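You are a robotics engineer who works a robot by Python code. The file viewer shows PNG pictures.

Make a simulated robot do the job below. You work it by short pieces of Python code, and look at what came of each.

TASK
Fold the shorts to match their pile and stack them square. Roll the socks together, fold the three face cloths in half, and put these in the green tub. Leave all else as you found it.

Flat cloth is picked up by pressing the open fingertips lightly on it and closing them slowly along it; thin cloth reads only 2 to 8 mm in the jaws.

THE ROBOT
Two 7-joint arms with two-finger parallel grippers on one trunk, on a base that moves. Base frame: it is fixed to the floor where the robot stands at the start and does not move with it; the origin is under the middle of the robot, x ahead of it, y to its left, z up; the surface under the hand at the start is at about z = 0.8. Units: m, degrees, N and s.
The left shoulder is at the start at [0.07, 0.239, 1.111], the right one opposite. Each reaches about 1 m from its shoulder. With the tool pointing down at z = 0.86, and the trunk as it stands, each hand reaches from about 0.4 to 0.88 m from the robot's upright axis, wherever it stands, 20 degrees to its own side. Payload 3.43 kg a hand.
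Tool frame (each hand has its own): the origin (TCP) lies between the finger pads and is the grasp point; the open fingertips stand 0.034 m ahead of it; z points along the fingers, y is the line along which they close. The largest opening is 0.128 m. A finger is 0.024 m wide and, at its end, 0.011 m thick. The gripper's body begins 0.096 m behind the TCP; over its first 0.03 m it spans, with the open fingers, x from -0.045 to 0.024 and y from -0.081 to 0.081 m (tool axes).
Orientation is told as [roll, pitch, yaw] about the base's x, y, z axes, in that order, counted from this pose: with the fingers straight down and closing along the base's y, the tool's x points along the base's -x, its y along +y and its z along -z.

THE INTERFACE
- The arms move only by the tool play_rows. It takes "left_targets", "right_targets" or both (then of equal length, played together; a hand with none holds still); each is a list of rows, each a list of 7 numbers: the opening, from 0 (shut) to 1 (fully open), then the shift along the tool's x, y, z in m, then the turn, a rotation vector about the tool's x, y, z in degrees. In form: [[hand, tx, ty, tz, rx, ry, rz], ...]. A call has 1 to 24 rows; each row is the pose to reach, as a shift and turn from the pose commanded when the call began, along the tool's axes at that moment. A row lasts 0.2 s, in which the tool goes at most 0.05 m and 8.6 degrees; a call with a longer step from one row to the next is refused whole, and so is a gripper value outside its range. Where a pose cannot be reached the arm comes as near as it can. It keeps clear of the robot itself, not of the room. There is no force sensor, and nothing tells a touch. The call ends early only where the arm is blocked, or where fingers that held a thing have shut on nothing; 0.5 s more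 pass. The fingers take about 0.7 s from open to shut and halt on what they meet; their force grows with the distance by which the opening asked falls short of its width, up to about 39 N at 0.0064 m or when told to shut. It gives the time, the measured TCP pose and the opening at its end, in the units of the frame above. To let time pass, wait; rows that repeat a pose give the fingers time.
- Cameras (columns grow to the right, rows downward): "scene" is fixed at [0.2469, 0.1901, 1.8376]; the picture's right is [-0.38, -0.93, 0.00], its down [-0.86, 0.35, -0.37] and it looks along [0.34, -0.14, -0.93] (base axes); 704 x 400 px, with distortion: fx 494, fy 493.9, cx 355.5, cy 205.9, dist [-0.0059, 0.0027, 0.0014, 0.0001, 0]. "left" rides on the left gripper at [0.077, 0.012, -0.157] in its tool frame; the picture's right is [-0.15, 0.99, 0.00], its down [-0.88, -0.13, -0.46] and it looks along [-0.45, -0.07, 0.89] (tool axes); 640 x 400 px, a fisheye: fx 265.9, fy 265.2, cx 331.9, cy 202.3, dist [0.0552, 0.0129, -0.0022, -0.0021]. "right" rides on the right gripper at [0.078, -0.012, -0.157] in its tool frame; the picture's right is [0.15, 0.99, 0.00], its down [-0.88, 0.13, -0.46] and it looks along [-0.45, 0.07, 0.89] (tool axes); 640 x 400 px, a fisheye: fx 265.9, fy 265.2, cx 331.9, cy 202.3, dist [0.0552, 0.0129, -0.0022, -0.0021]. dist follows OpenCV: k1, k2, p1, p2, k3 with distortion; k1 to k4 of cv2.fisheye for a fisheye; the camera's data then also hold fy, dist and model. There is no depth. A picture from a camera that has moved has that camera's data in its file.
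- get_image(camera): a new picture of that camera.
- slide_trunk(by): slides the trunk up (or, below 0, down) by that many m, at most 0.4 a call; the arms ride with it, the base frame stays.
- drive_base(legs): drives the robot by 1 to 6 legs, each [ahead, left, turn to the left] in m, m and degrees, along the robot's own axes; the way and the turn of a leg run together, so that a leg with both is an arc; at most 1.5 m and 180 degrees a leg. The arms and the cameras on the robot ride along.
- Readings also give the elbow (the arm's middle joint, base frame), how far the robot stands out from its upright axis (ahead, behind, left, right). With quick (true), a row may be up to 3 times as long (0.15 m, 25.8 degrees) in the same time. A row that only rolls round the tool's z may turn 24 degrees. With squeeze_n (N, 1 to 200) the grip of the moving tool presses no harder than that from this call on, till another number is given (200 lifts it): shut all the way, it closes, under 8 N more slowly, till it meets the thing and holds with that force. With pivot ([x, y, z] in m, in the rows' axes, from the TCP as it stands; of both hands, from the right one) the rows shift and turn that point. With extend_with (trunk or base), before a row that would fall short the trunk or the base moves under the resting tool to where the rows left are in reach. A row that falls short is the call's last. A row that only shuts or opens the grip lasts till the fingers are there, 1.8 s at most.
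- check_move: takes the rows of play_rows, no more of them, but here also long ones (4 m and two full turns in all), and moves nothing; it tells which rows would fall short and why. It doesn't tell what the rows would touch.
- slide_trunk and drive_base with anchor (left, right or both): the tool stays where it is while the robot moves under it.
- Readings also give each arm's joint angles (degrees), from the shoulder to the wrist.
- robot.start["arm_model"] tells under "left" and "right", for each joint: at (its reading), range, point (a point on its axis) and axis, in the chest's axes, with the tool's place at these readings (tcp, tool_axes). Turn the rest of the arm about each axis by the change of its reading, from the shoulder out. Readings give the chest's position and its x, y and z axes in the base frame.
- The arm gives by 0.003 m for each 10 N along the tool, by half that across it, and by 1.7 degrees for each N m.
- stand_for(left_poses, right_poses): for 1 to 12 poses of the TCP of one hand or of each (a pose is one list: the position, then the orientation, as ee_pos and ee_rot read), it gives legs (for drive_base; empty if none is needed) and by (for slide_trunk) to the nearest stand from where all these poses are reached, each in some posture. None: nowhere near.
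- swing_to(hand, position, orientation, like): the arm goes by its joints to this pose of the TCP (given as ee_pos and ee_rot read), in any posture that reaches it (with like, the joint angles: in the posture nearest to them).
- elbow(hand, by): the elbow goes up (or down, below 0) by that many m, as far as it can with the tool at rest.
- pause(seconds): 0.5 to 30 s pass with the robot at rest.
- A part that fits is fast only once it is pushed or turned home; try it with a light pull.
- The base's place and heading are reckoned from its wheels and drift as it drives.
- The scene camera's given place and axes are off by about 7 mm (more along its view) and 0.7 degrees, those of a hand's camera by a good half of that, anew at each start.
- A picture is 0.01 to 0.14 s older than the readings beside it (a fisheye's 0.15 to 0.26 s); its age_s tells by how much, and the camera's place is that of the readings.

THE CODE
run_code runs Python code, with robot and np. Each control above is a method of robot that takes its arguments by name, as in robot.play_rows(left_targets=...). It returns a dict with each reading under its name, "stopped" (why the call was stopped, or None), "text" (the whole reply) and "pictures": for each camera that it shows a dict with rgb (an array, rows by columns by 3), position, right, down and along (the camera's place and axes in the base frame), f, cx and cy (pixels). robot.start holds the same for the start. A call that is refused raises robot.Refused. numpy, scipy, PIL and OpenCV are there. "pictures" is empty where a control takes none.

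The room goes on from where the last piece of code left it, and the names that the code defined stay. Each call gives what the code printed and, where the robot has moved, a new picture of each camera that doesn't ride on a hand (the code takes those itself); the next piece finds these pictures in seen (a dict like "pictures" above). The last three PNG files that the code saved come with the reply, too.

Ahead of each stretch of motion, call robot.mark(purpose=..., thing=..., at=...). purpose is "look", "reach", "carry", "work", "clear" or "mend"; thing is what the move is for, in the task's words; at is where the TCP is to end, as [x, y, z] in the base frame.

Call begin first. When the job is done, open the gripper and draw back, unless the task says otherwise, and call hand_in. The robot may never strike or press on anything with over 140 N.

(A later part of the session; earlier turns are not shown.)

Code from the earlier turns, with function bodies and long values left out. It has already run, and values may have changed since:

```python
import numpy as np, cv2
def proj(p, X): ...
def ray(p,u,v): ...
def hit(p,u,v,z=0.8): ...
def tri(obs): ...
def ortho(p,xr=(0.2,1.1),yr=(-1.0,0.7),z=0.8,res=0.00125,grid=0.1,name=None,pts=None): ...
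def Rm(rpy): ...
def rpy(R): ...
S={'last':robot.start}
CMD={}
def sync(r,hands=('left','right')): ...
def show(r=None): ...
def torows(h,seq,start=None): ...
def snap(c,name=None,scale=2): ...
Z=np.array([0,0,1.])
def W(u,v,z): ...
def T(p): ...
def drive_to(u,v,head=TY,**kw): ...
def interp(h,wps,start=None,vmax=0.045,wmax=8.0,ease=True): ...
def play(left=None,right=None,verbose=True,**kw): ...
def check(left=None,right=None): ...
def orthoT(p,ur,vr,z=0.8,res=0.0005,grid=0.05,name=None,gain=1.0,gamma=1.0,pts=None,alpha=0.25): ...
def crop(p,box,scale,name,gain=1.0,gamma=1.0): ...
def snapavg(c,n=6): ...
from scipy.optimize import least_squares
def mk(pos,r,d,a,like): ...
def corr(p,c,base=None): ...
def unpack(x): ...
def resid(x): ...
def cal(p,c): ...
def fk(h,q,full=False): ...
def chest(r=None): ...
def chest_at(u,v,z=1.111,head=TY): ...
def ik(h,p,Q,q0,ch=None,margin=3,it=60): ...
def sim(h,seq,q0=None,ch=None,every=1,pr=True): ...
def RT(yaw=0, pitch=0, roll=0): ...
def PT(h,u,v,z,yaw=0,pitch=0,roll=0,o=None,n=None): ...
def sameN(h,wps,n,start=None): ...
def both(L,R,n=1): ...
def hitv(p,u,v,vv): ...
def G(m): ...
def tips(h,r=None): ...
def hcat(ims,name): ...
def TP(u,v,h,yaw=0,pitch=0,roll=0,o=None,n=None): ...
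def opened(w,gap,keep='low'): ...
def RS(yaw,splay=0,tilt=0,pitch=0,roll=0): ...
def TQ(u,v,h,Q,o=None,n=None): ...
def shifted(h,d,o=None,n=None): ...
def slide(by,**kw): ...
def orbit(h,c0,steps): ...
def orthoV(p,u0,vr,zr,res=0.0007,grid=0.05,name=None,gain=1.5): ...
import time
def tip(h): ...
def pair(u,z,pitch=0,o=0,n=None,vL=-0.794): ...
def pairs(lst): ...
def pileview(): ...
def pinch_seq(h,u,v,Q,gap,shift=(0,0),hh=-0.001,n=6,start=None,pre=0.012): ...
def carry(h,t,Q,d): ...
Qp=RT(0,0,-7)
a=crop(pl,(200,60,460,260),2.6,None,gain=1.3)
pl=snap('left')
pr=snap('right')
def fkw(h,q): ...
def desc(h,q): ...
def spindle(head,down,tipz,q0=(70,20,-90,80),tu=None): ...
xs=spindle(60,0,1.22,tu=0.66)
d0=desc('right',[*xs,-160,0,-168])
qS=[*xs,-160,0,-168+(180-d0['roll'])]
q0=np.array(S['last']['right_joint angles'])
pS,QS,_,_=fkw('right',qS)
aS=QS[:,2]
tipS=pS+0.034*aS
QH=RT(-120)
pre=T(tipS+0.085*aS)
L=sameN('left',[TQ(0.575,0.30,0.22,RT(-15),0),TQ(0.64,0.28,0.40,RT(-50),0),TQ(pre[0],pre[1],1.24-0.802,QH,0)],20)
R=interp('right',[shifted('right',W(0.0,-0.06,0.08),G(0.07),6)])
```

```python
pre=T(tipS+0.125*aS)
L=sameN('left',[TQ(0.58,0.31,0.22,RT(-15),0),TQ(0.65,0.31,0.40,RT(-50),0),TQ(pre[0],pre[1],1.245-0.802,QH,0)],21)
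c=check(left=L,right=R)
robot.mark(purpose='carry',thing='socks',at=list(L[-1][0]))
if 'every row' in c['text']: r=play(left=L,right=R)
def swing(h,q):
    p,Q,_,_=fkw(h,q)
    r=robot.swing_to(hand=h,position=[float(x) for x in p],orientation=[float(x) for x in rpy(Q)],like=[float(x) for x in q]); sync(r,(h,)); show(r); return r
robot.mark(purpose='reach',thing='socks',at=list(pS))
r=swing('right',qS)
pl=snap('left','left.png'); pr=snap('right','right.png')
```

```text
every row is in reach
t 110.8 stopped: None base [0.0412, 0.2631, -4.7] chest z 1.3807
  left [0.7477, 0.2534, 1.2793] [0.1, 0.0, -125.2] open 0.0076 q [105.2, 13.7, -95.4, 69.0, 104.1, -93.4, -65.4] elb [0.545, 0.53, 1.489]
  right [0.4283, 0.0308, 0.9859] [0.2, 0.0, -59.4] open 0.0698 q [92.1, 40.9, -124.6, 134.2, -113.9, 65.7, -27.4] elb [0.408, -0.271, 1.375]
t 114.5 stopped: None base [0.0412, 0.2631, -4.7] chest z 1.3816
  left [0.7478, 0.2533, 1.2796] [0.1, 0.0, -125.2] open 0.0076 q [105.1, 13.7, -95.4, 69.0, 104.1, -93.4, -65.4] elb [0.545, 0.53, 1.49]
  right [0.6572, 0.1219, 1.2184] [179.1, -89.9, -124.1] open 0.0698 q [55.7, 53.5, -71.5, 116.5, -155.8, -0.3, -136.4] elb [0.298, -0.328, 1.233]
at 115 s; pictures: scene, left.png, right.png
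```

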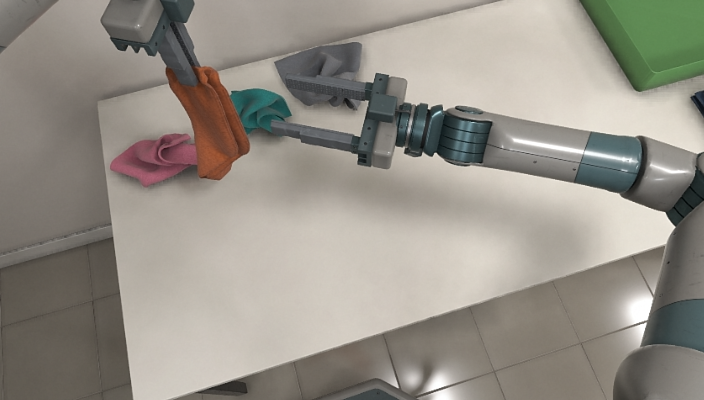

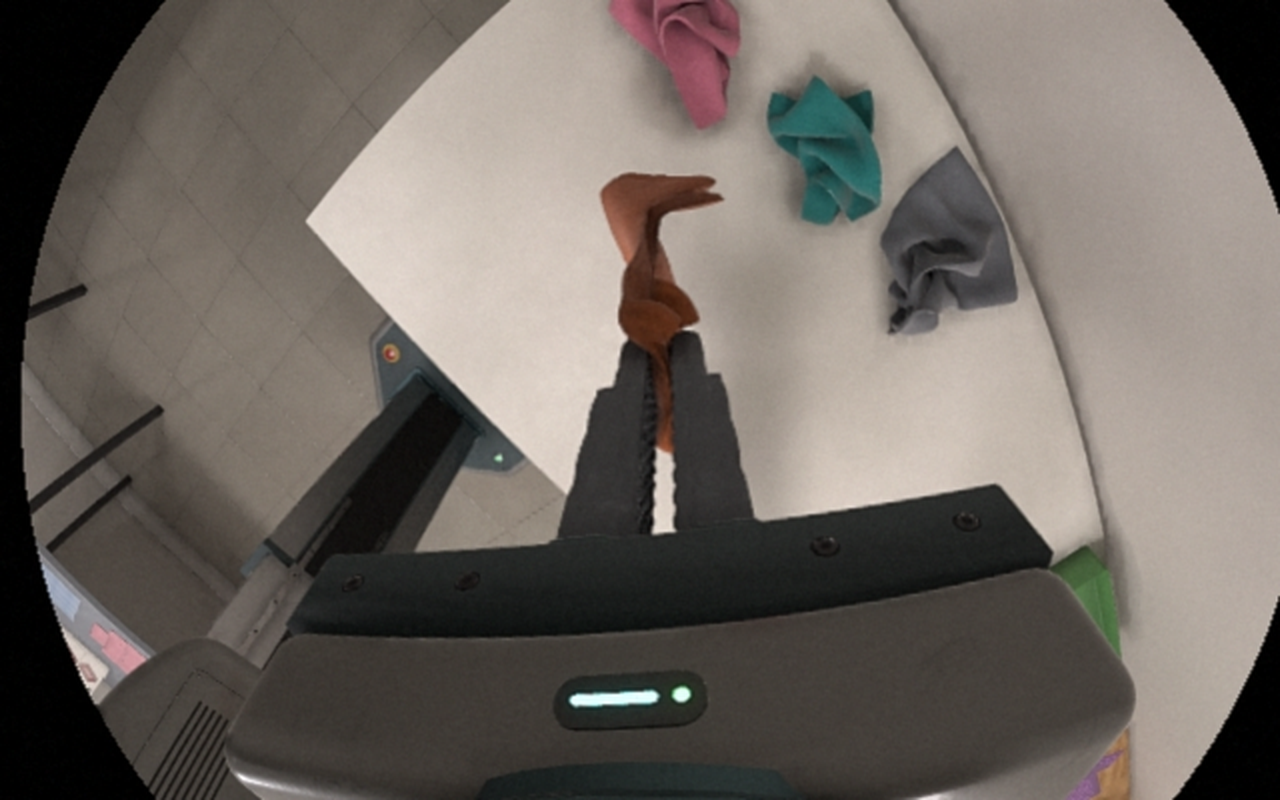

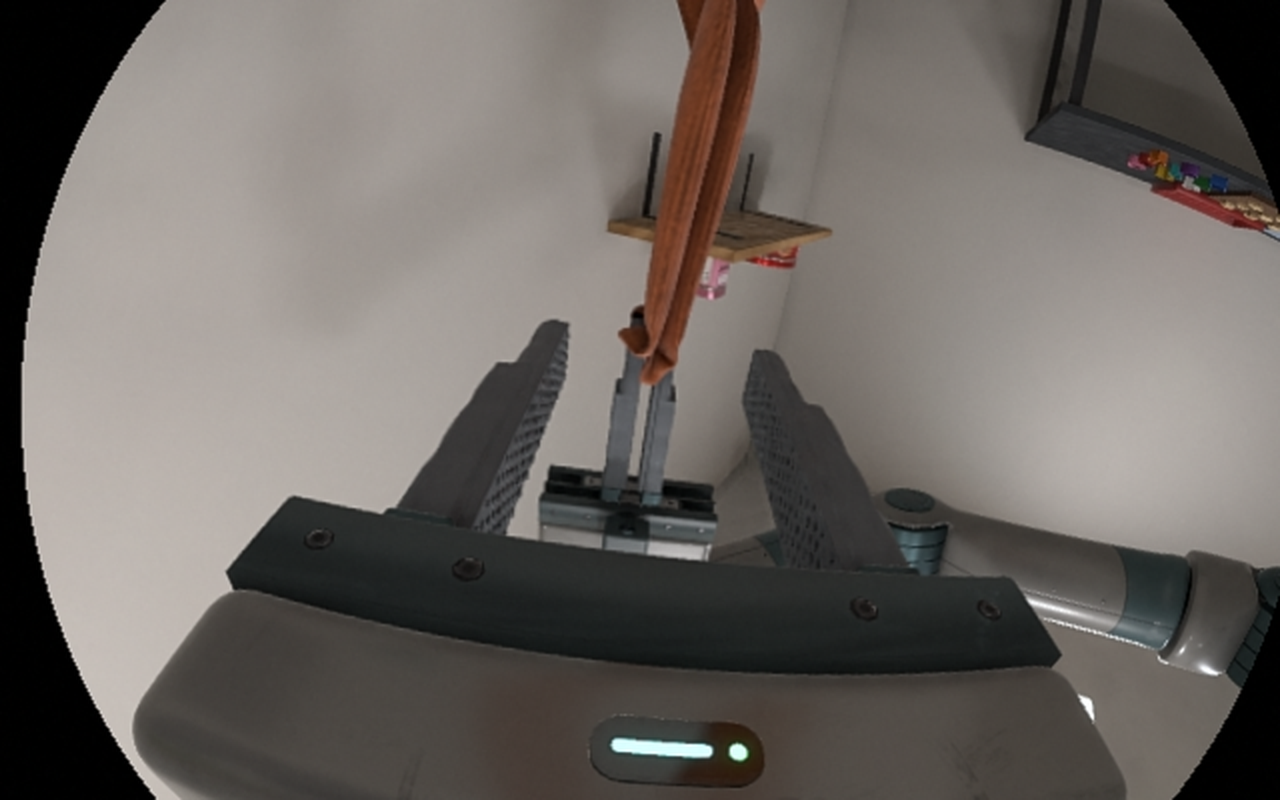

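```python
aS=CMD['right'][1][:,2]; tipS=tip('right'); print(T(aS),T(tipS))
t=T(tipS-0.048*aS)
L=interp('left',[TQ(t[0],t[1],t[2]+0.019-0.802,QH,0,8)])
c=check(left=L)
robot.mark(purpose='carry',thing='socks',at=list(L[-1][0]))
if 'every row' in c['text']:
    r=play(left=L)
pl=snap('left'); pr=snap('right'); hcat([pl['rgb'],pr['rgb']],'a.png')
```

```text
[0.49697323 0.86776412 0.00174511] [0.6603442  0.21046602 1.21845933]
every row is in reach
t 116.7 stopped: None base [0.0412, 0.2631, -4.7] chest z 1.3814
  left [0.6486, 0.1105, 1.2716] [0.1, 0.1, -125.2] open 0.0076 q [106.1, 1.2, -94.3, 74.6, 106.2, -90.4, -47.5] elb [0.54, 0.436, 1.498]
  right [0.6571, 0.1221, 1.2183] [167.0, -89.9, -111.9] open 0.0698 q [55.8, 53.4, -71.5, 116.6, -155.8, -0.1, -136.4] elb [0.299, -0.327, 1.233]
at 117 s; pictures: scene, a.png
```

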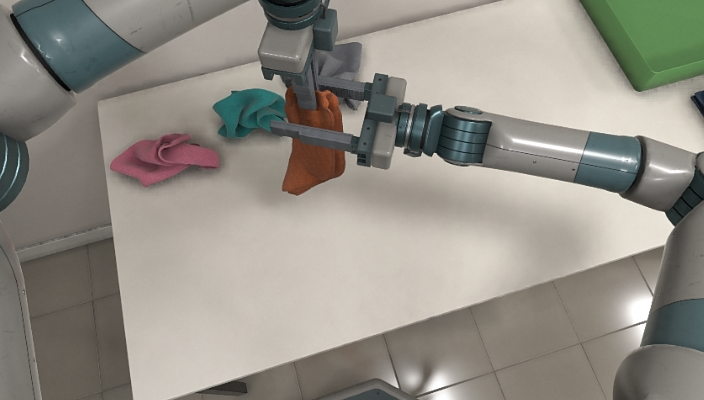

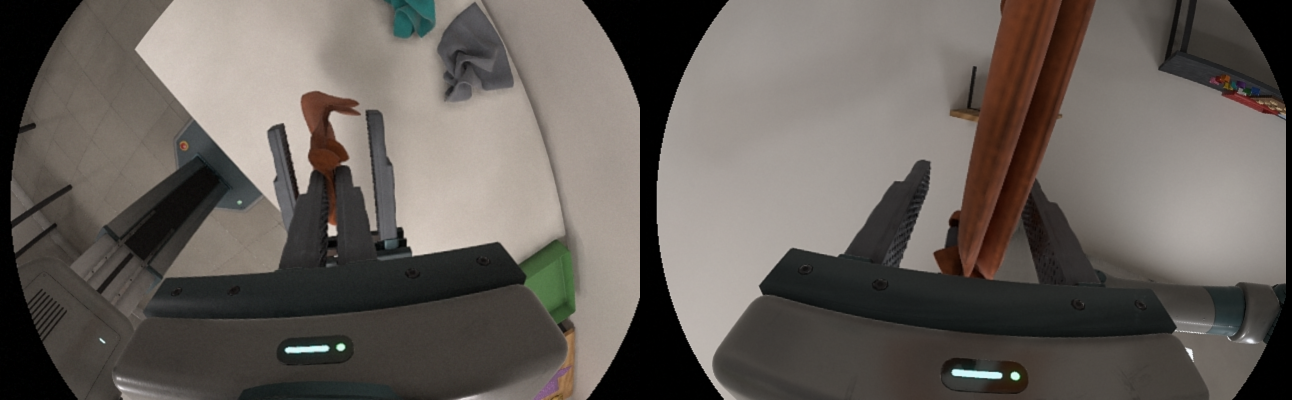

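```python
robot.mark(purpose='reach',thing='socks',at=list(CMD['right'][0]))
r=play(right=[(CMD['right'][0],CMD['right'][1],0.0)])
L=interp('left',[shifted('left',0.004*Z,G(0.04),2),shifted('left',0.075*Z+0.045*aS,G(0.11),3)])
robot.mark(purpose='clear',thing='socks',at=list(L[-1][0]))
r=play(left=L)
pl=snap('left'); pr=snap('right'); hcat([pl['rgb'],pr['rgb']],'a.png')
rows=[[0,0,0,0,0,0,20.0*i] for i in range(1,25)]
print(robot.check_move(right_targets=rows)['text'])
```

```text
t 122.1 stopped: None base [0.0412, 0.2631, -4.7] chest z 1.3814
  left [0.6491, 0.1107, 1.2715] [0.2, 0.1, -125.3] open 0.0076 q [106.1, 1.2, -94.3, 74.6, 106.1, -90.3, -47.5] elb [0.54, 0.436, 1.498]
  right [0.6566, 0.1225, 1.2183] [146.7, -89.8, -91.6] open 0.0043 q [55.6, 53.4, -71.3, 116.7, -155.8, 0.0, -136.4] elb [0.298, -0.327, 1.232]
t 123.6 stopped: None base [0.0412, 0.2631, -4.7] chest z 1.3821
  left [0.6741, 0.1482, 1.3464] [0.0, 0.0, -125.3] open 0.1105 q [111.0, 3.7, -92.1, 69.1, 109.6, -96.6, -54.2] elb [0.531, 0.456, 1.535]
  right [0.6568, 0.1226, 1.2182] [132.6, -89.8, -77.5] open 0.0043 q [55.6, 53.4, -71.4, 116.5, -155.8, -0.2, -136.4] elb [0.298, -0.327, 1.233]
Traceback (most recent call last):
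  File "code43", line 9, in <module>
    print(robot.check_move(right_targets=rows)['text'])
          ~~~~~~~~~~~~~~~~^^^^^^^^^^^^^^^^^^^^
Refused: 420.0 is not a number from -400 to 400
at 124 s; pictures: scene, a.png
```

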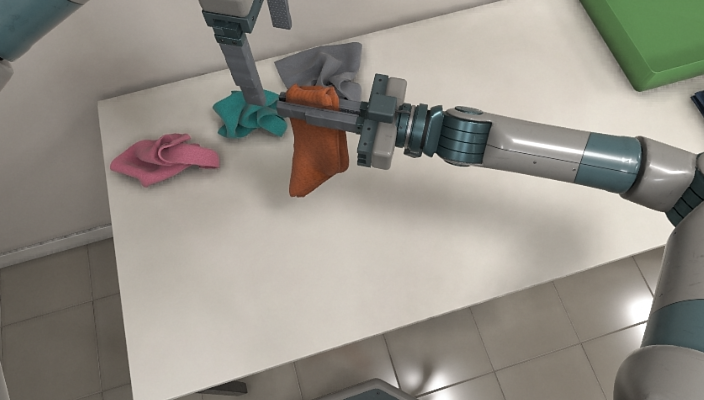

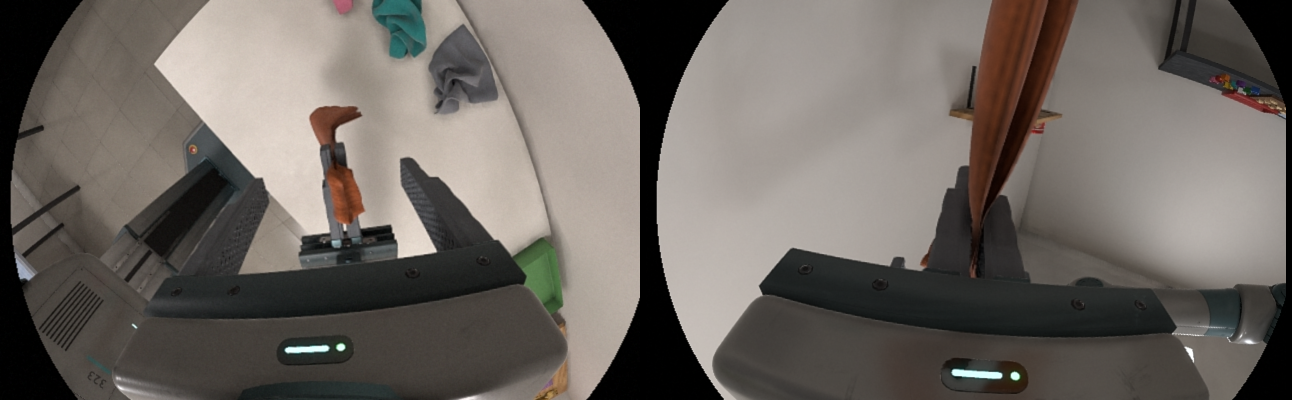

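```python
print(robot.check_move(right_targets=[[0,0,0,0,0,0,20.0*i] for i in range(1,21)])['text'])
def wind(deg,n):
    r=robot.play_rows(right_targets=[[0,0,0,0,0,0,float(deg*i/n)] for i in range(1,n+1)]); sync(r,('right',)); show(r); return r
robot.mark(purpose='work',thing='socks',at=list(CMD['right'][0]))
r=wind(280,14)
pl=snap('left'); pr=snap('right'); hcat([crop(pl,(220,40,460,280),2.7,None,gain=1.3),crop(pr,(160,0,500,280),2.1,None,gain=1.3)],'a.png')
crop(snap('scene'),(220,20,460,220),4,'b.png',gain=1.2);
```

```text
every row is in reach
t 126.9 stopped: None base [0.0412, 0.2631, -4.7] chest z 1.3824
  left [0.674, 0.1478, 1.3464] [0.0, 0.1, -125.3] open 0.1105 q [111.0, 3.7, -92.1, 69.2, 109.6, -96.6, -54.1] elb [0.53, 0.456, 1.536]
  right [0.6568, 0.122, 1.2186] [-90.0, -10.2, 145.0] open 0.0043 q [55.7, 53.5, -71.6, 116.6, -7.4, 0.1, -4.7] elb [0.298, -0.327, 1.234]
at 128 s; pictures: scene, a.png, b.png
```

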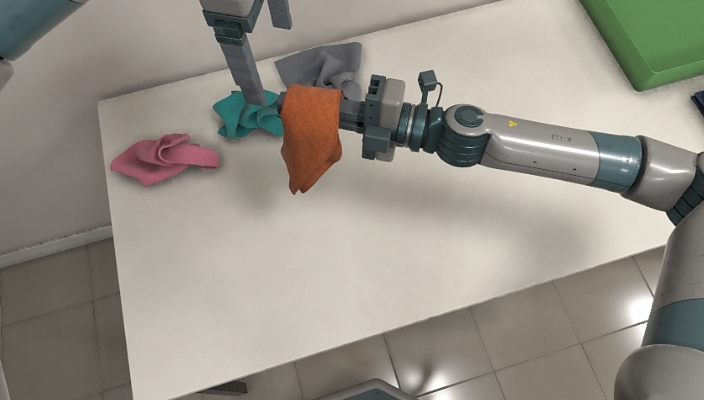

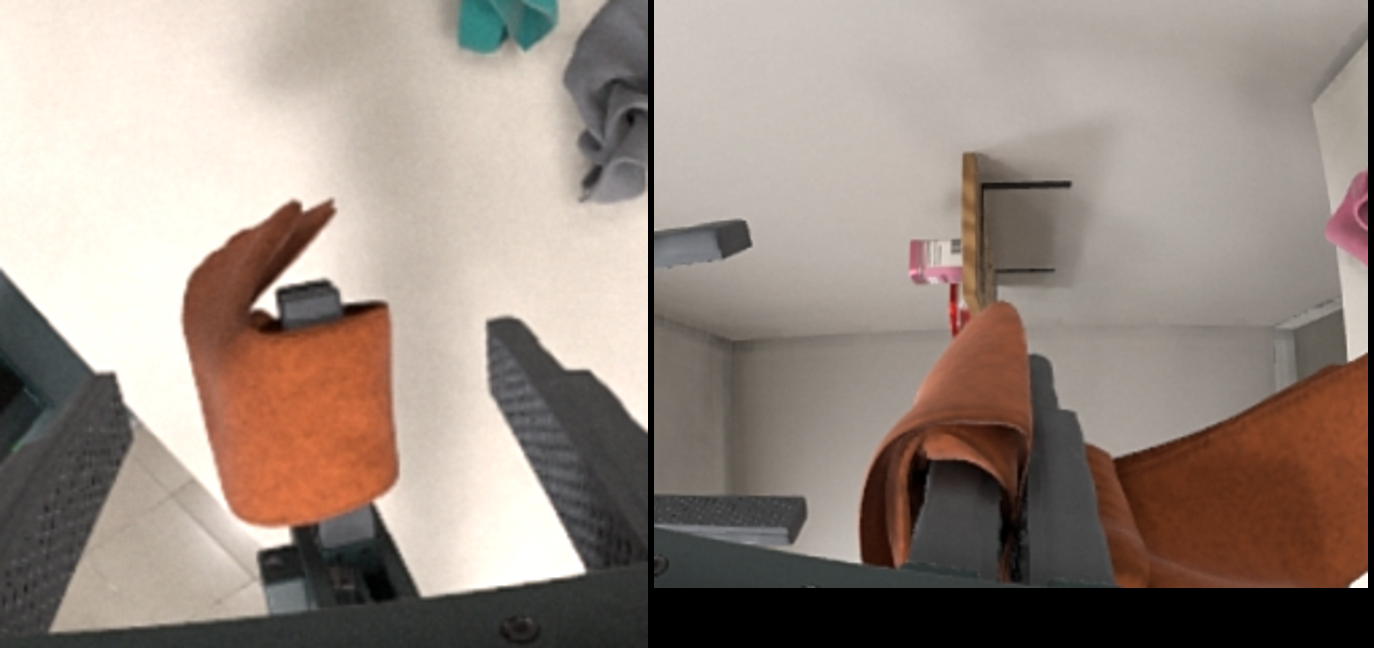

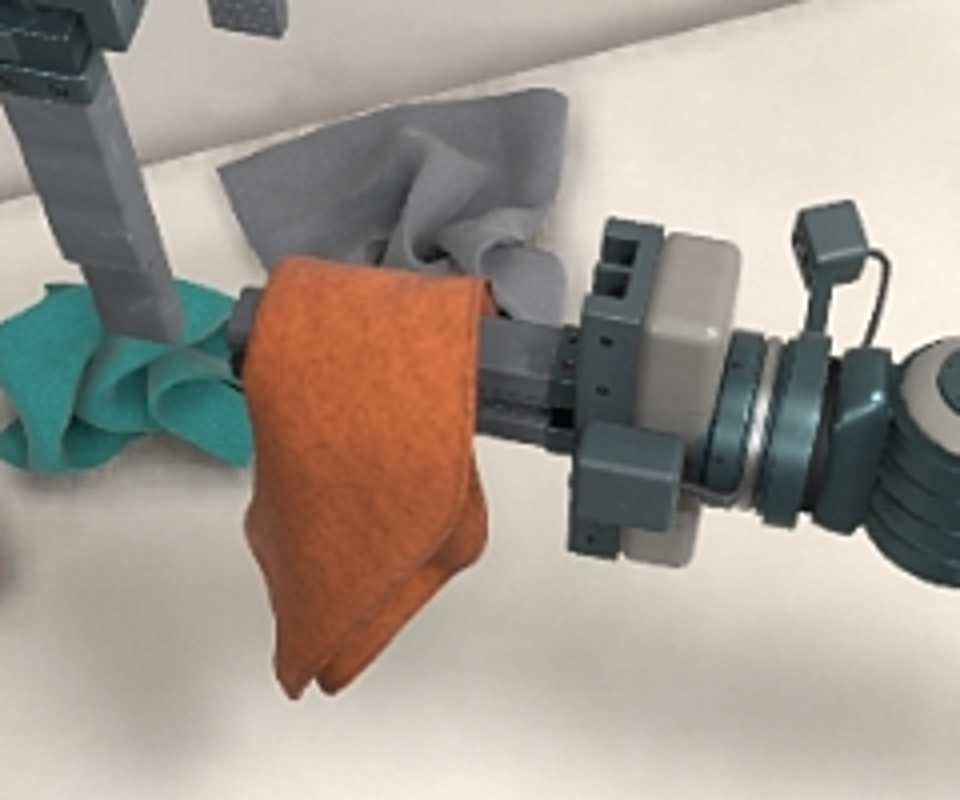

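```python
qc=np.array(S['last']['right_joint angles']); dc=desc('right',qc); print(dc)
def spindle2(tipT,down,q0):
    def f(x):
        p,Q,_,_=fkw('right',[*x,0,0,0]); z=T(Q[:,2]); t=T(p+0.034*Q[:,2])
        return [*(200*(t-tipT)),-np.degrees(np.arcsin(z[2]))-down]
    return least_squares(f,q0).x
for dn in(-10,-15,-20):
    x=spindle2(dc['tip']+np.array([0,0,0.02]),dn,qc[:4]); print(x.round(1),desc('right',[*x,qc[4],0,qc[6]]))
x=spindle2(dc['tip']+np.array([0,0,0.02]),-17,qc[:4]); qT=np.array([*x,qc[4]+70,0,qc[6]+70])
for s in np.linspace(0,1,5): print(desc('right',qc+(qT-qc)*s))
```

```text
{'tip': array([0.656, 0.209, 1.22 ]), 'head': np.float64(60.3), 'down': np.float64(-0.1), 'roll': np.float64(100.1), 'elb': array([ 0.33, -0.3 ,  1.23])}
[ 38.4  47.4 -52.5 117.4] {'tip': array([0.656, 0.209, 1.24 ]), 'head': np.float64(56.2), 'down': np.float64(-10.0), 'roll': np.float64(109.1), 'elb': array([ 0.3 , -0.27,  1.15])}
[ 29.6  41.9 -43.9 117.4] {'tip': array([0.656, 0.209, 1.24 ]), 'head': np.float64(52.6), 'down': np.float64(-15.0), 'roll': np.float64(116.1), 'elb': array([ 0.28, -0.25,  1.1 ])}
[ 22.   34.8 -36.3 117.4] {'tip': array([0.656, 0.209, 1.24 ]), 'head': np.float64(47.8), 'down': np.float64(-20.0), 'roll': np.float64(124.5), 'elb': array([ 0.25, -0.2 ,  1.05])}
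{'tip': array([0.656, 0.209, 1.22 ]), 'head': np.float64(60.3), 'down': np.float64(-0.1), 'roll': np.float64(100.1), 'elb': array([ 0.33, -0.3 ,  1.23])}
{'tip': array([0.652, 0.225, 1.229]), 'head': np.float64(60.1), 'down': np.float64(-4.7), 'roll': np.float64(139.1), 'elb': array([ 0.32, -0.29,  1.19])}
{'tip': array([0.65 , 0.231, 1.236]), 'head': np.float64(58.5), 'down': np.float64(-9.3), 'roll': np.float64(178.6), 'elb': array([ 0.31, -0.27,  1.16])}
{'tip': array([0.652, 0.225, 1.241]), 'head': np.float64(55.5), 'down': np.float64(-13.5), 'roll': np.float64(-141.3), 'elb': array([ 0.29, -0.25,  1.12])}
{'tip': array([0.656, 0.209, 1.24 ]), 'head': np.float64(50.9), 'down': np.float64(-17.0), 'roll': np.float64(-100.8), 'elb': array([ 0.27, -0.23,  1.08])}
at 128 s; pictures: none, as the robot has not moved
```

```python
robot.mark(purpose='work',thing='socks',at=list(fkw('right',qT)[0]))
r=swing('right',qT)
def rollview():
    pl=snap('left'); pr=snap('right'); hcat([crop(pl,(220,40,460,280),2.7,None,gain=1.3),crop(pr,(160,0,500,280),2.1,None,gain=1.3)],'a.png')
    crop(snap('scene'),(220,20,460,220),4,'b.png',gain=1.2)
rollview()
```

```text
t 131.0 stopped: None base [0.0412, 0.2631, -4.7] chest z 1.3833
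  left [0.6739, 0.1477, 1.3466] [0.0, 0.2, -125.3] open 0.1105 q [110.9, 3.7, -92.1, 69.3, 109.6, -96.5, -54.1] elb [0.531, 0.456, 1.536]
  right [0.649, 0.1258, 1.2298] [107.4, -10.1, -47.7] open 0.0043 q [61.5, 51.2, -90.6, 118.2, 97.4, 34.2, 43.9] elb [0.32, -0.317, 1.243]
at 132 s; pictures: scene, a.png, b.png
```

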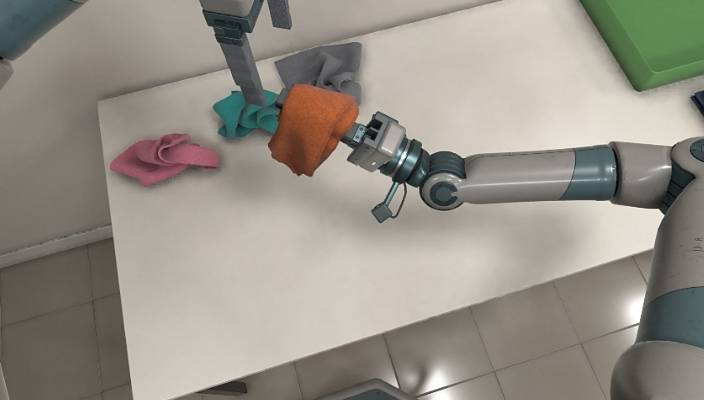

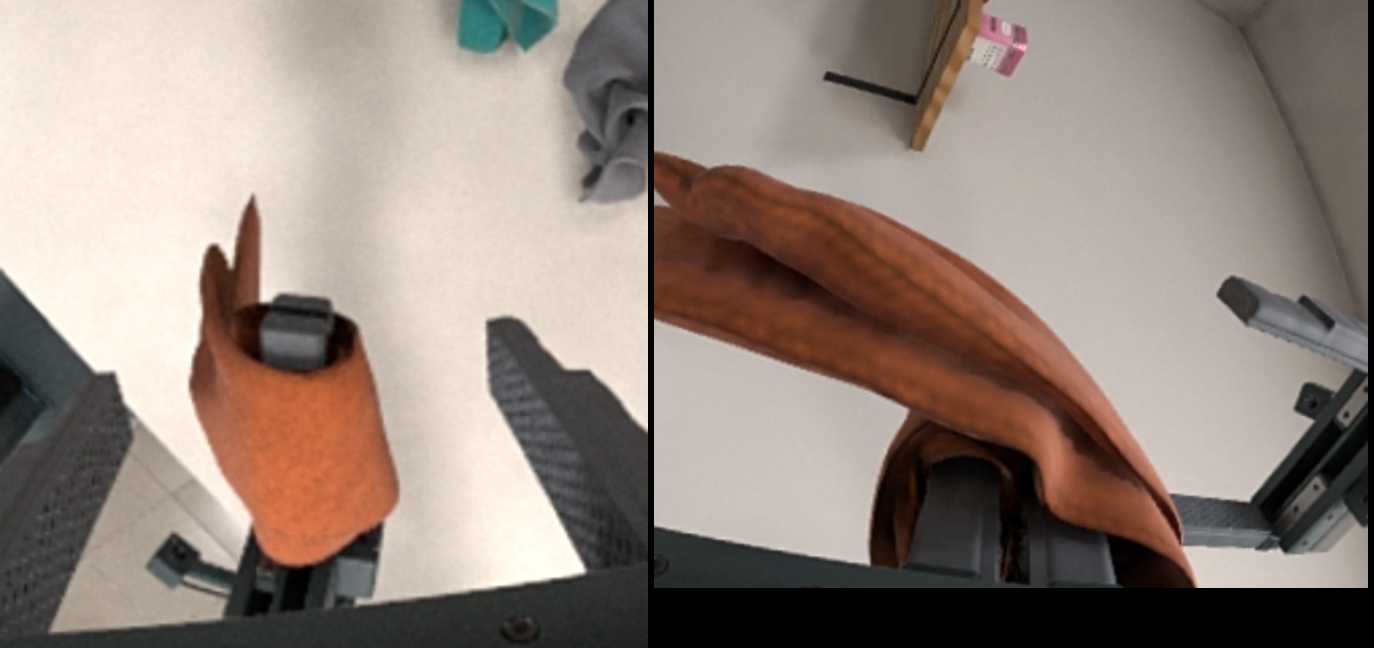

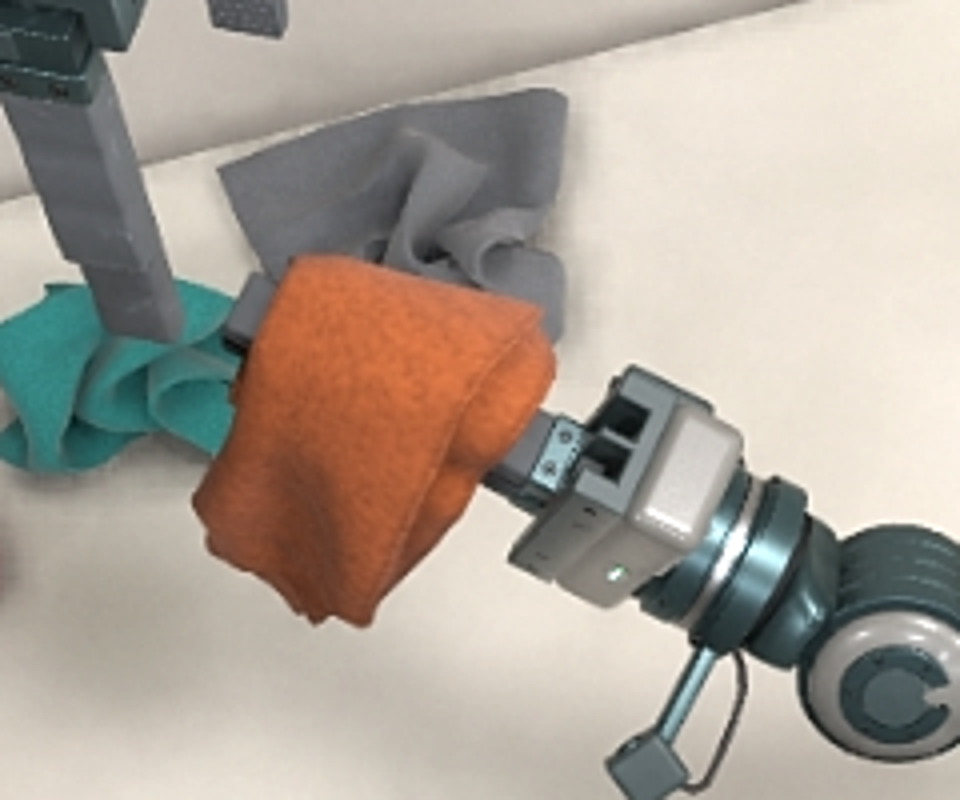

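```python
for deg in(120,150,180,200):
    print(deg,robot.check_move(right_targets=[[0,0,0,0,0,0,deg*i/10] for i in range(1,11)])['text'][:300])
qc=np.array(S['last']['right_joint angles']); print(desc('right',qc))
for x in([*qc[:4],160,0,168],[*qc[:4],160,20,168],[*qT[:4],160,0,168]): print(desc('right',x))
```

```text
120 every row is in reach
150 every row is in reach
180 every row is in reach
200 every row is in reach
{'tip': array([0.652, 0.208, 1.242]), 'head': np.float64(50.7), 'down': np.float64(-17.2), 'roll': np.float64(-100.6), 'elb': array([ 0.35, -0.29,  1.24])}
{'tip': array([0.578, 0.258, 1.11 ]), 'head': np.float64(70.1), 'down': np.float64(11.1), 'roll': np.float64(85.0), 'elb': array([ 0.35, -0.29,  1.24])}
{'tip': array([0.658, 0.21 , 1.103]), 'head': np.float64(49.7), 'down': np.float64(12.8), 'roll': np.float64(80.7), 'elb': array([ 0.35, -0.29,  1.24])}
{'tip': array([0.656, 0.209, 1.241]), 'head': np.float64(50.9), 'down': np.float64(-17.0), 'roll': np.float64(99.3), 'elb': array([ 0.27, -0.23,  1.08])}
at 135 s; pictures: scene
```

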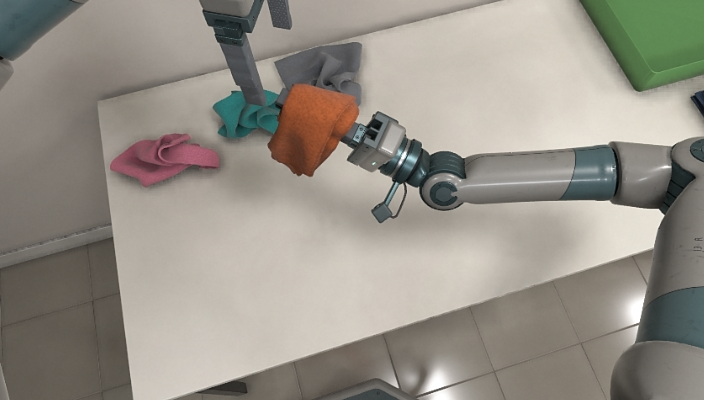

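```python
robot.mark(purpose='work',thing='socks',at=list(CMD['right'][0]))
r=wind(190,12); print(desc('right',r['right_joint angles']))
rollview()
for deg in(20,40,60,90):
    print(deg,robot.check_move(right_targets=[[0,0,0,0,0,0,deg*i/5] for i in range(1,6)])['text'][:200])
```

```text
t 138.9 stopped: None base [0.0412, 0.2631, -4.7] chest z 1.3824
  left [0.674, 0.148, 1.3465] [0.0, 0.1, -125.3] open 0.1105 q [111.0, 3.6, -92.1, 69.1, 109.6, -96.6, -54.2] elb [0.53, 0.455, 1.535]
  right [0.6497, 0.1258, 1.2304] [-107.1, 0.6, 135.5] open 0.0043 q [26.1, 39.4, -40.4, 118.0, 144.5, 0.2, 173.4] elb [0.242, -0.252, 1.084]
{'tip': array([0.652, 0.208, 1.243]), 'head': np.float64(50.9), 'down': np.float64(-17.3), 'roll': np.float64(89.2), 'elb': array([ 0.26, -0.23,  1.08])}
20 every row is in reach
40 right hand would fall short: row 3, 4, 5 (row 3: joint 5, 7 at its end (1 is at the shoulder); short by 0.001 m and 5.0 degrees; another posture of the arm reaches the last pose; with extend_with the 
60 right hand would fall short: row 2, 3, 4, 5 (row 2: joint 5, 7 at its end (1 is at the shoulder); short by 0.001 m and 5.0 degrees; another posture of the arm reaches the last pose; with extend_with t
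90 right hand would fall short: row 2, 3, 4, 5 (row 2: joint 5, 7 at its end (1 is at the shoulder); short by 0.001 m and 17.0 degrees; another posture of the arm reaches the last pose; with extend_with
at 140 s; pictures: scene, a.png, b.png
```

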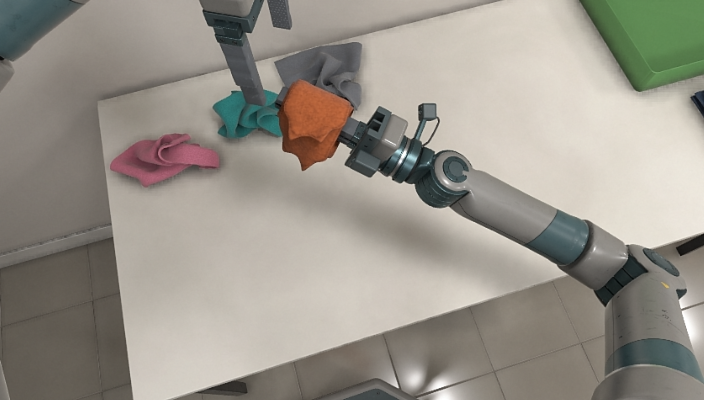

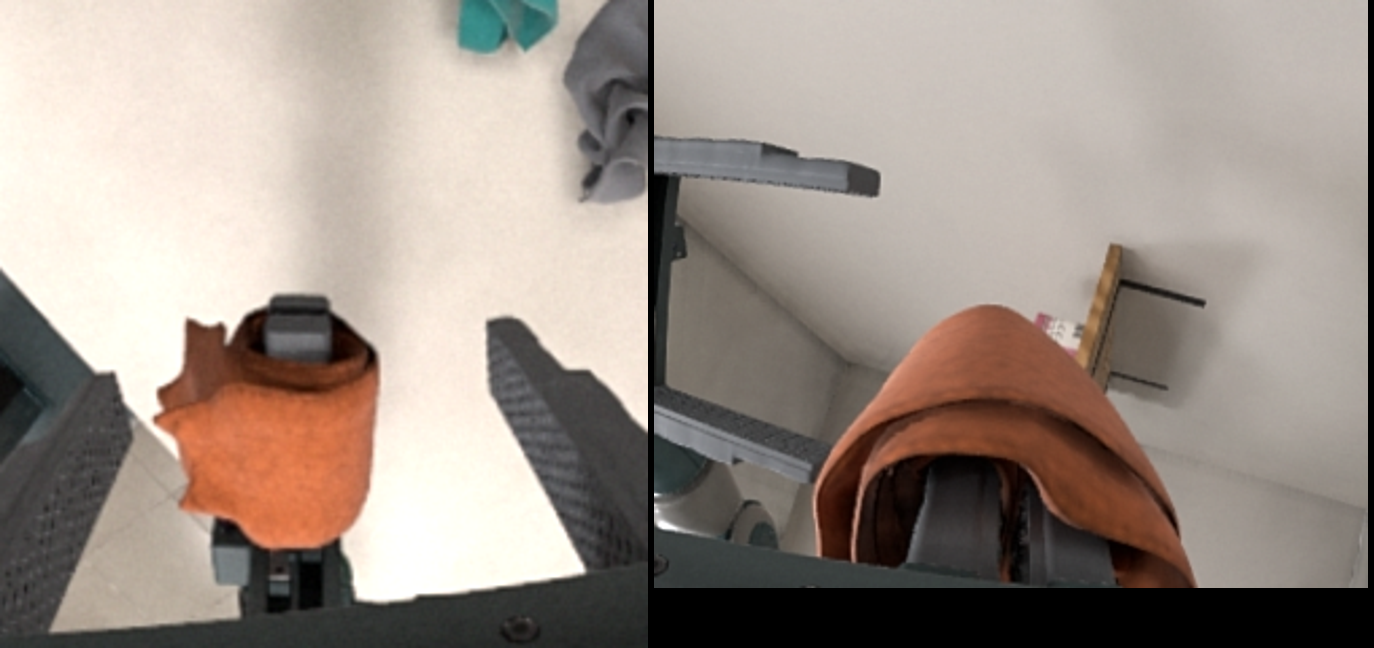

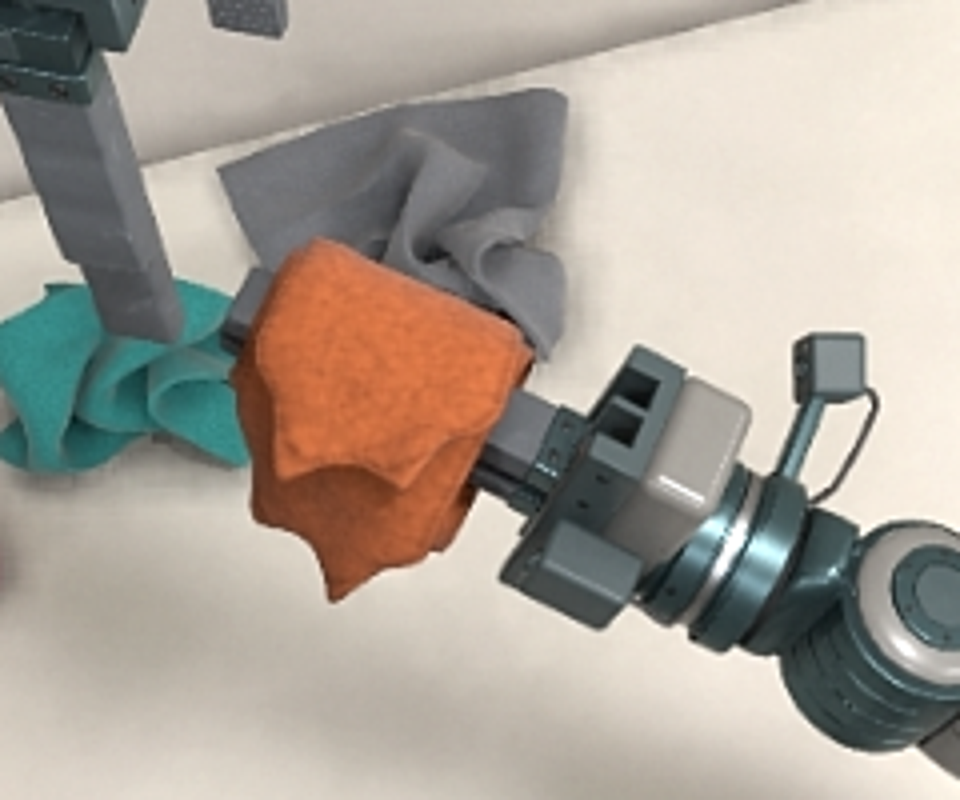

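```python
aS=CMD['right'][1][:,2]; tipS=tip('right')
def frame(z,x):
    z=z/np.linalg.norm(z); x=x-z*(x@z); x/=np.linalg.norm(x); return np.stack([x,np.cross(z,x),z],1)
dn=-(Z-aS*aS[2]); dn/=np.linalg.norm(dn)
QG=frame(dn,aS); print(rpy(QG))
cG=tipS-0.044*aS
L=interp('left',[(cG-0.085*dn,QG,G(0.076),4),(cG-0.016*dn,QG,G(0.076),5)])
c=check(left=L)
robot.mark(purpose='reach',thing='socks',at=list(L[-1][0]))
if 'every row' in c['text']:
    r=play(left=L)
    r=play(left=[(CMD['left'][0],CMD['left'][1],0.0)],squeeze_n=2)
rollview()
```

```text
[   0.           17.09903353 -134.31541991]
every row is in reach
t 145.6 stopped: None base [0.0412, 0.2631, -4.7] chest z 1.3832
  left [0.6391, 0.1165, 1.243] [0.1, 17.1, -134.5] open 0.0763 q [108.1, -3.6, -100.9, 80.8, 97.0, -92.8, -47.7] elb [0.531, 0.401, 1.51]
  right [0.6497, 0.1258, 1.2301] [-107.1, 0.7, 135.4] open 0.0043 q [26.0, 39.4, -40.3, 118.0, 144.4, 0.0, 173.3] elb [0.241, -0.252, 1.085]
t 147.0 stopped: None base [0.0412, 0.2631, -4.7] chest z 1.3832
  left [0.6387, 0.1161, 1.2429] [0.1, 17.3, -134.5] open 0.0626 q [108.1, -3.7, -101.0, 80.8, 96.9, -92.9, -47.7] elb [0.53, 0.401, 1.51]
  right [0.6496, 0.1254, 1.2303] [-107.1, 0.7, 135.5] open 0.0043 q [26.0, 39.4, -40.3, 117.9, 144.4, -0.1, 173.4] elb [0.241, -0.252, 1.085]
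at 148 s; pictures: scene, a.png, b.png
```

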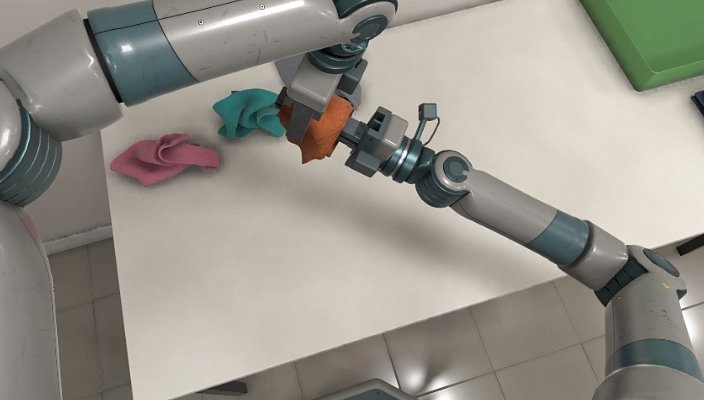

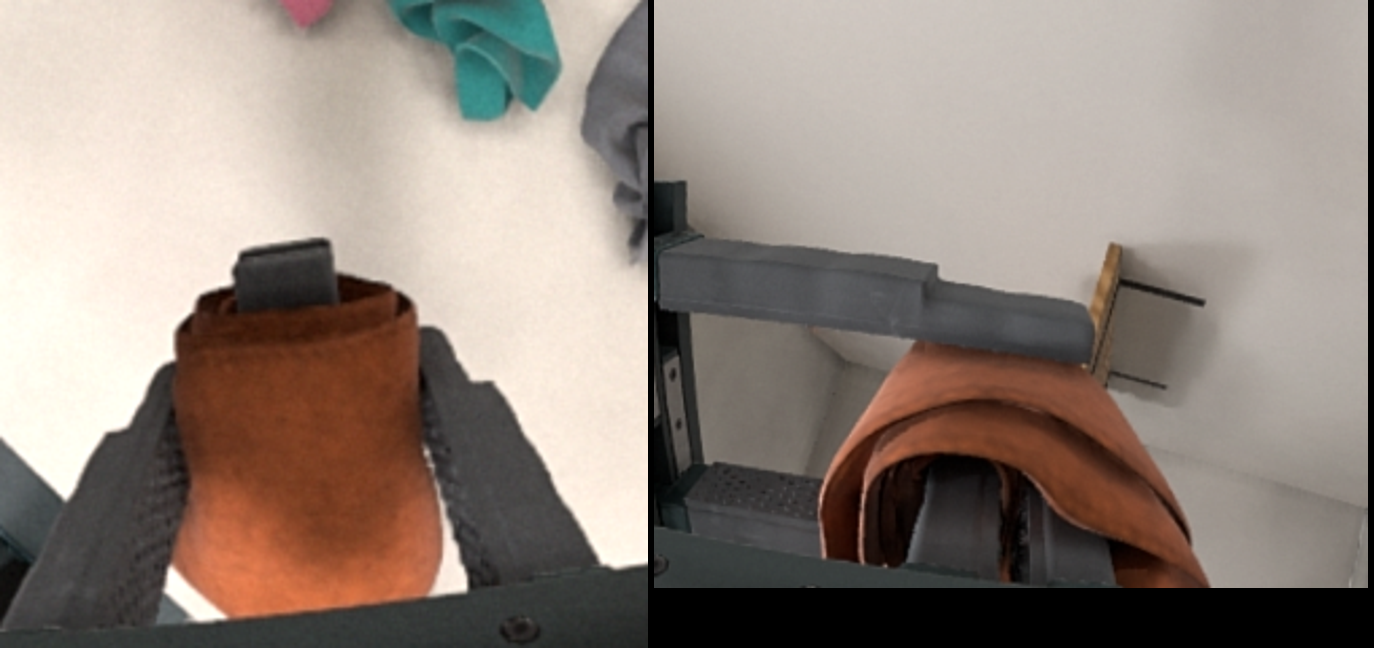

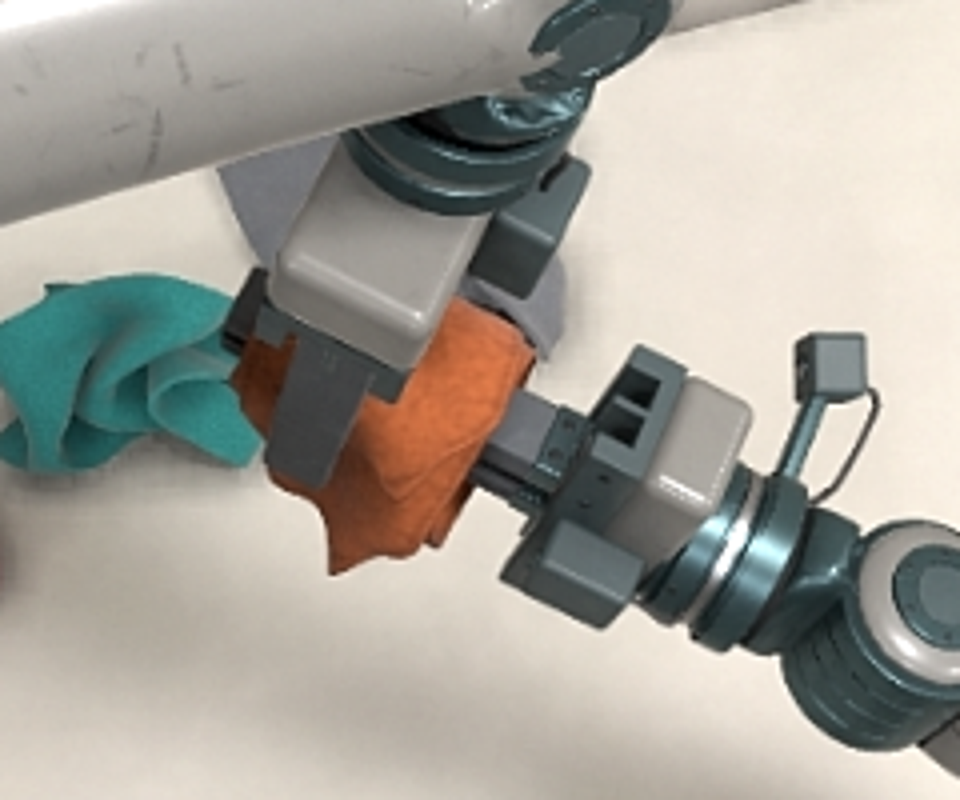

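```python
r=robot.get_image(camera='left'); print({k:r[k] for k in r if 'opening' in k or k=='time_s'})
time.sleep(2)
r=robot.get_image(camera='left'); print({k:r[k] for k in r if 'opening' in k or k=='time_s'})
rollview()
```

```text
{}
{}
at 148 s; pictures: a.png, b.png
```

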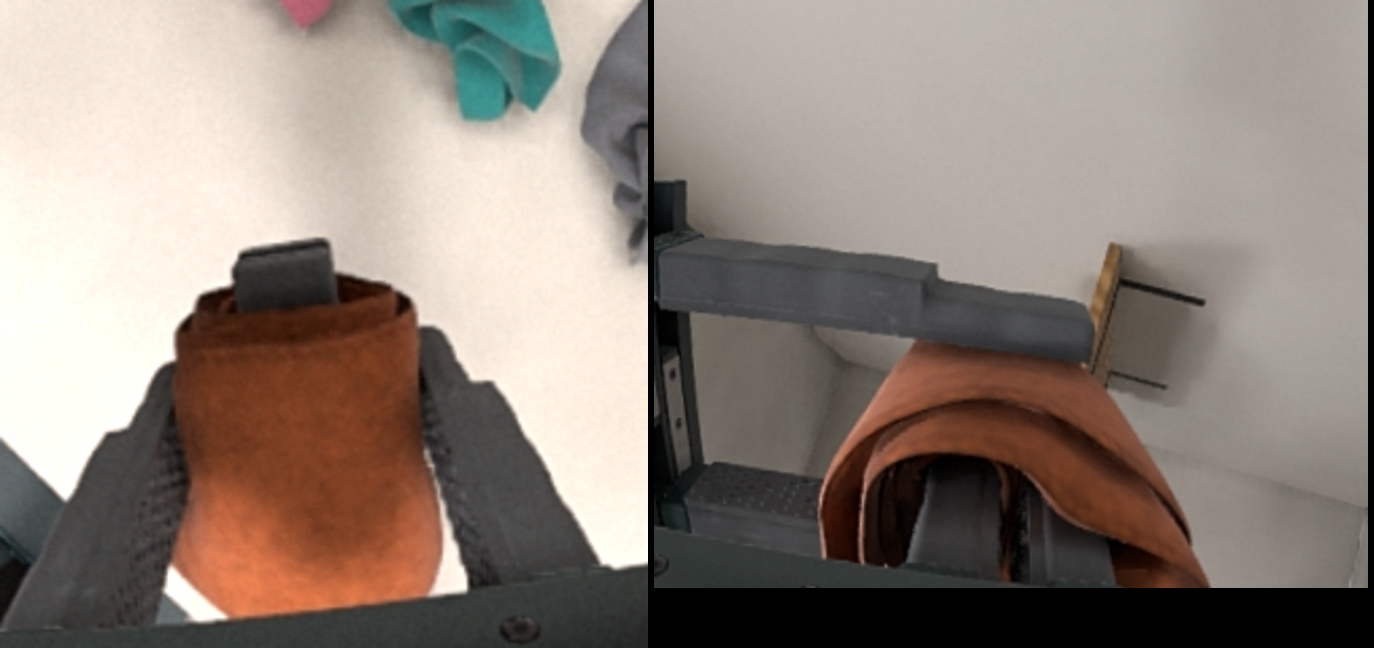

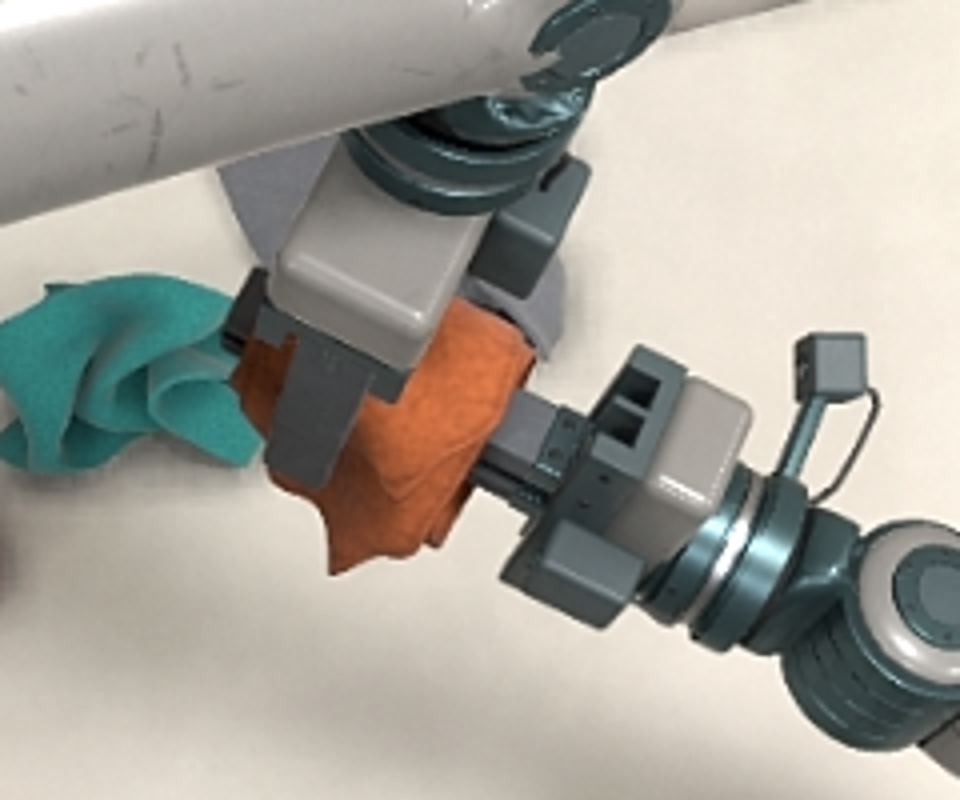

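```python
robot.mark(purpose='work',thing='socks',at=list(CMD['left'][0]+0.12*aS))
r=play(right=[(CMD['right'][0],CMD['right'][1],G(0.011))])
L=interp('left',[shifted('left',0.045*aS,0,5)])
r=play(left=L)
rollview()
```

```text
t 148.9 stopped: None base [0.0412, 0.2631, -4.7] chest z 1.3832
  left [0.639, 0.1156, 1.2427] [-0.1, 17.2, -134.5] open 0.05 q [108.0, -3.8, -100.9, 80.5, 97.0, -93.1, -47.9] elb [0.531, 0.4, 1.509]
  right [0.6495, 0.1255, 1.2301] [-107.1, 0.7, 135.5] open 0.0112 q [26.0, 39.3, -40.3, 117.9, 144.4, 0.0, 173.4] elb [0.241, -0.251, 1.085]
t 150.6 stopped: None base [0.0412, 0.2631, -4.7] chest z 1.3827
  left [0.6693, 0.147, 1.2565] [-0.1, 17.1, -134.4] open 0.0403 q [109.0, -0.2, -101.6, 79.3, 97.2, -93.0, -52.7] elb [0.534, 0.426, 1.516]
  right [0.6492, 0.1259, 1.2303] [-107.1, 0.7, 135.5] open 0.0112 q [26.1, 39.4, -40.3, 118.0, 144.4, 0.1, 173.4] elb [0.241, -0.252, 1.084]
at 151 s; pictures: scene, a.png, b.png
```

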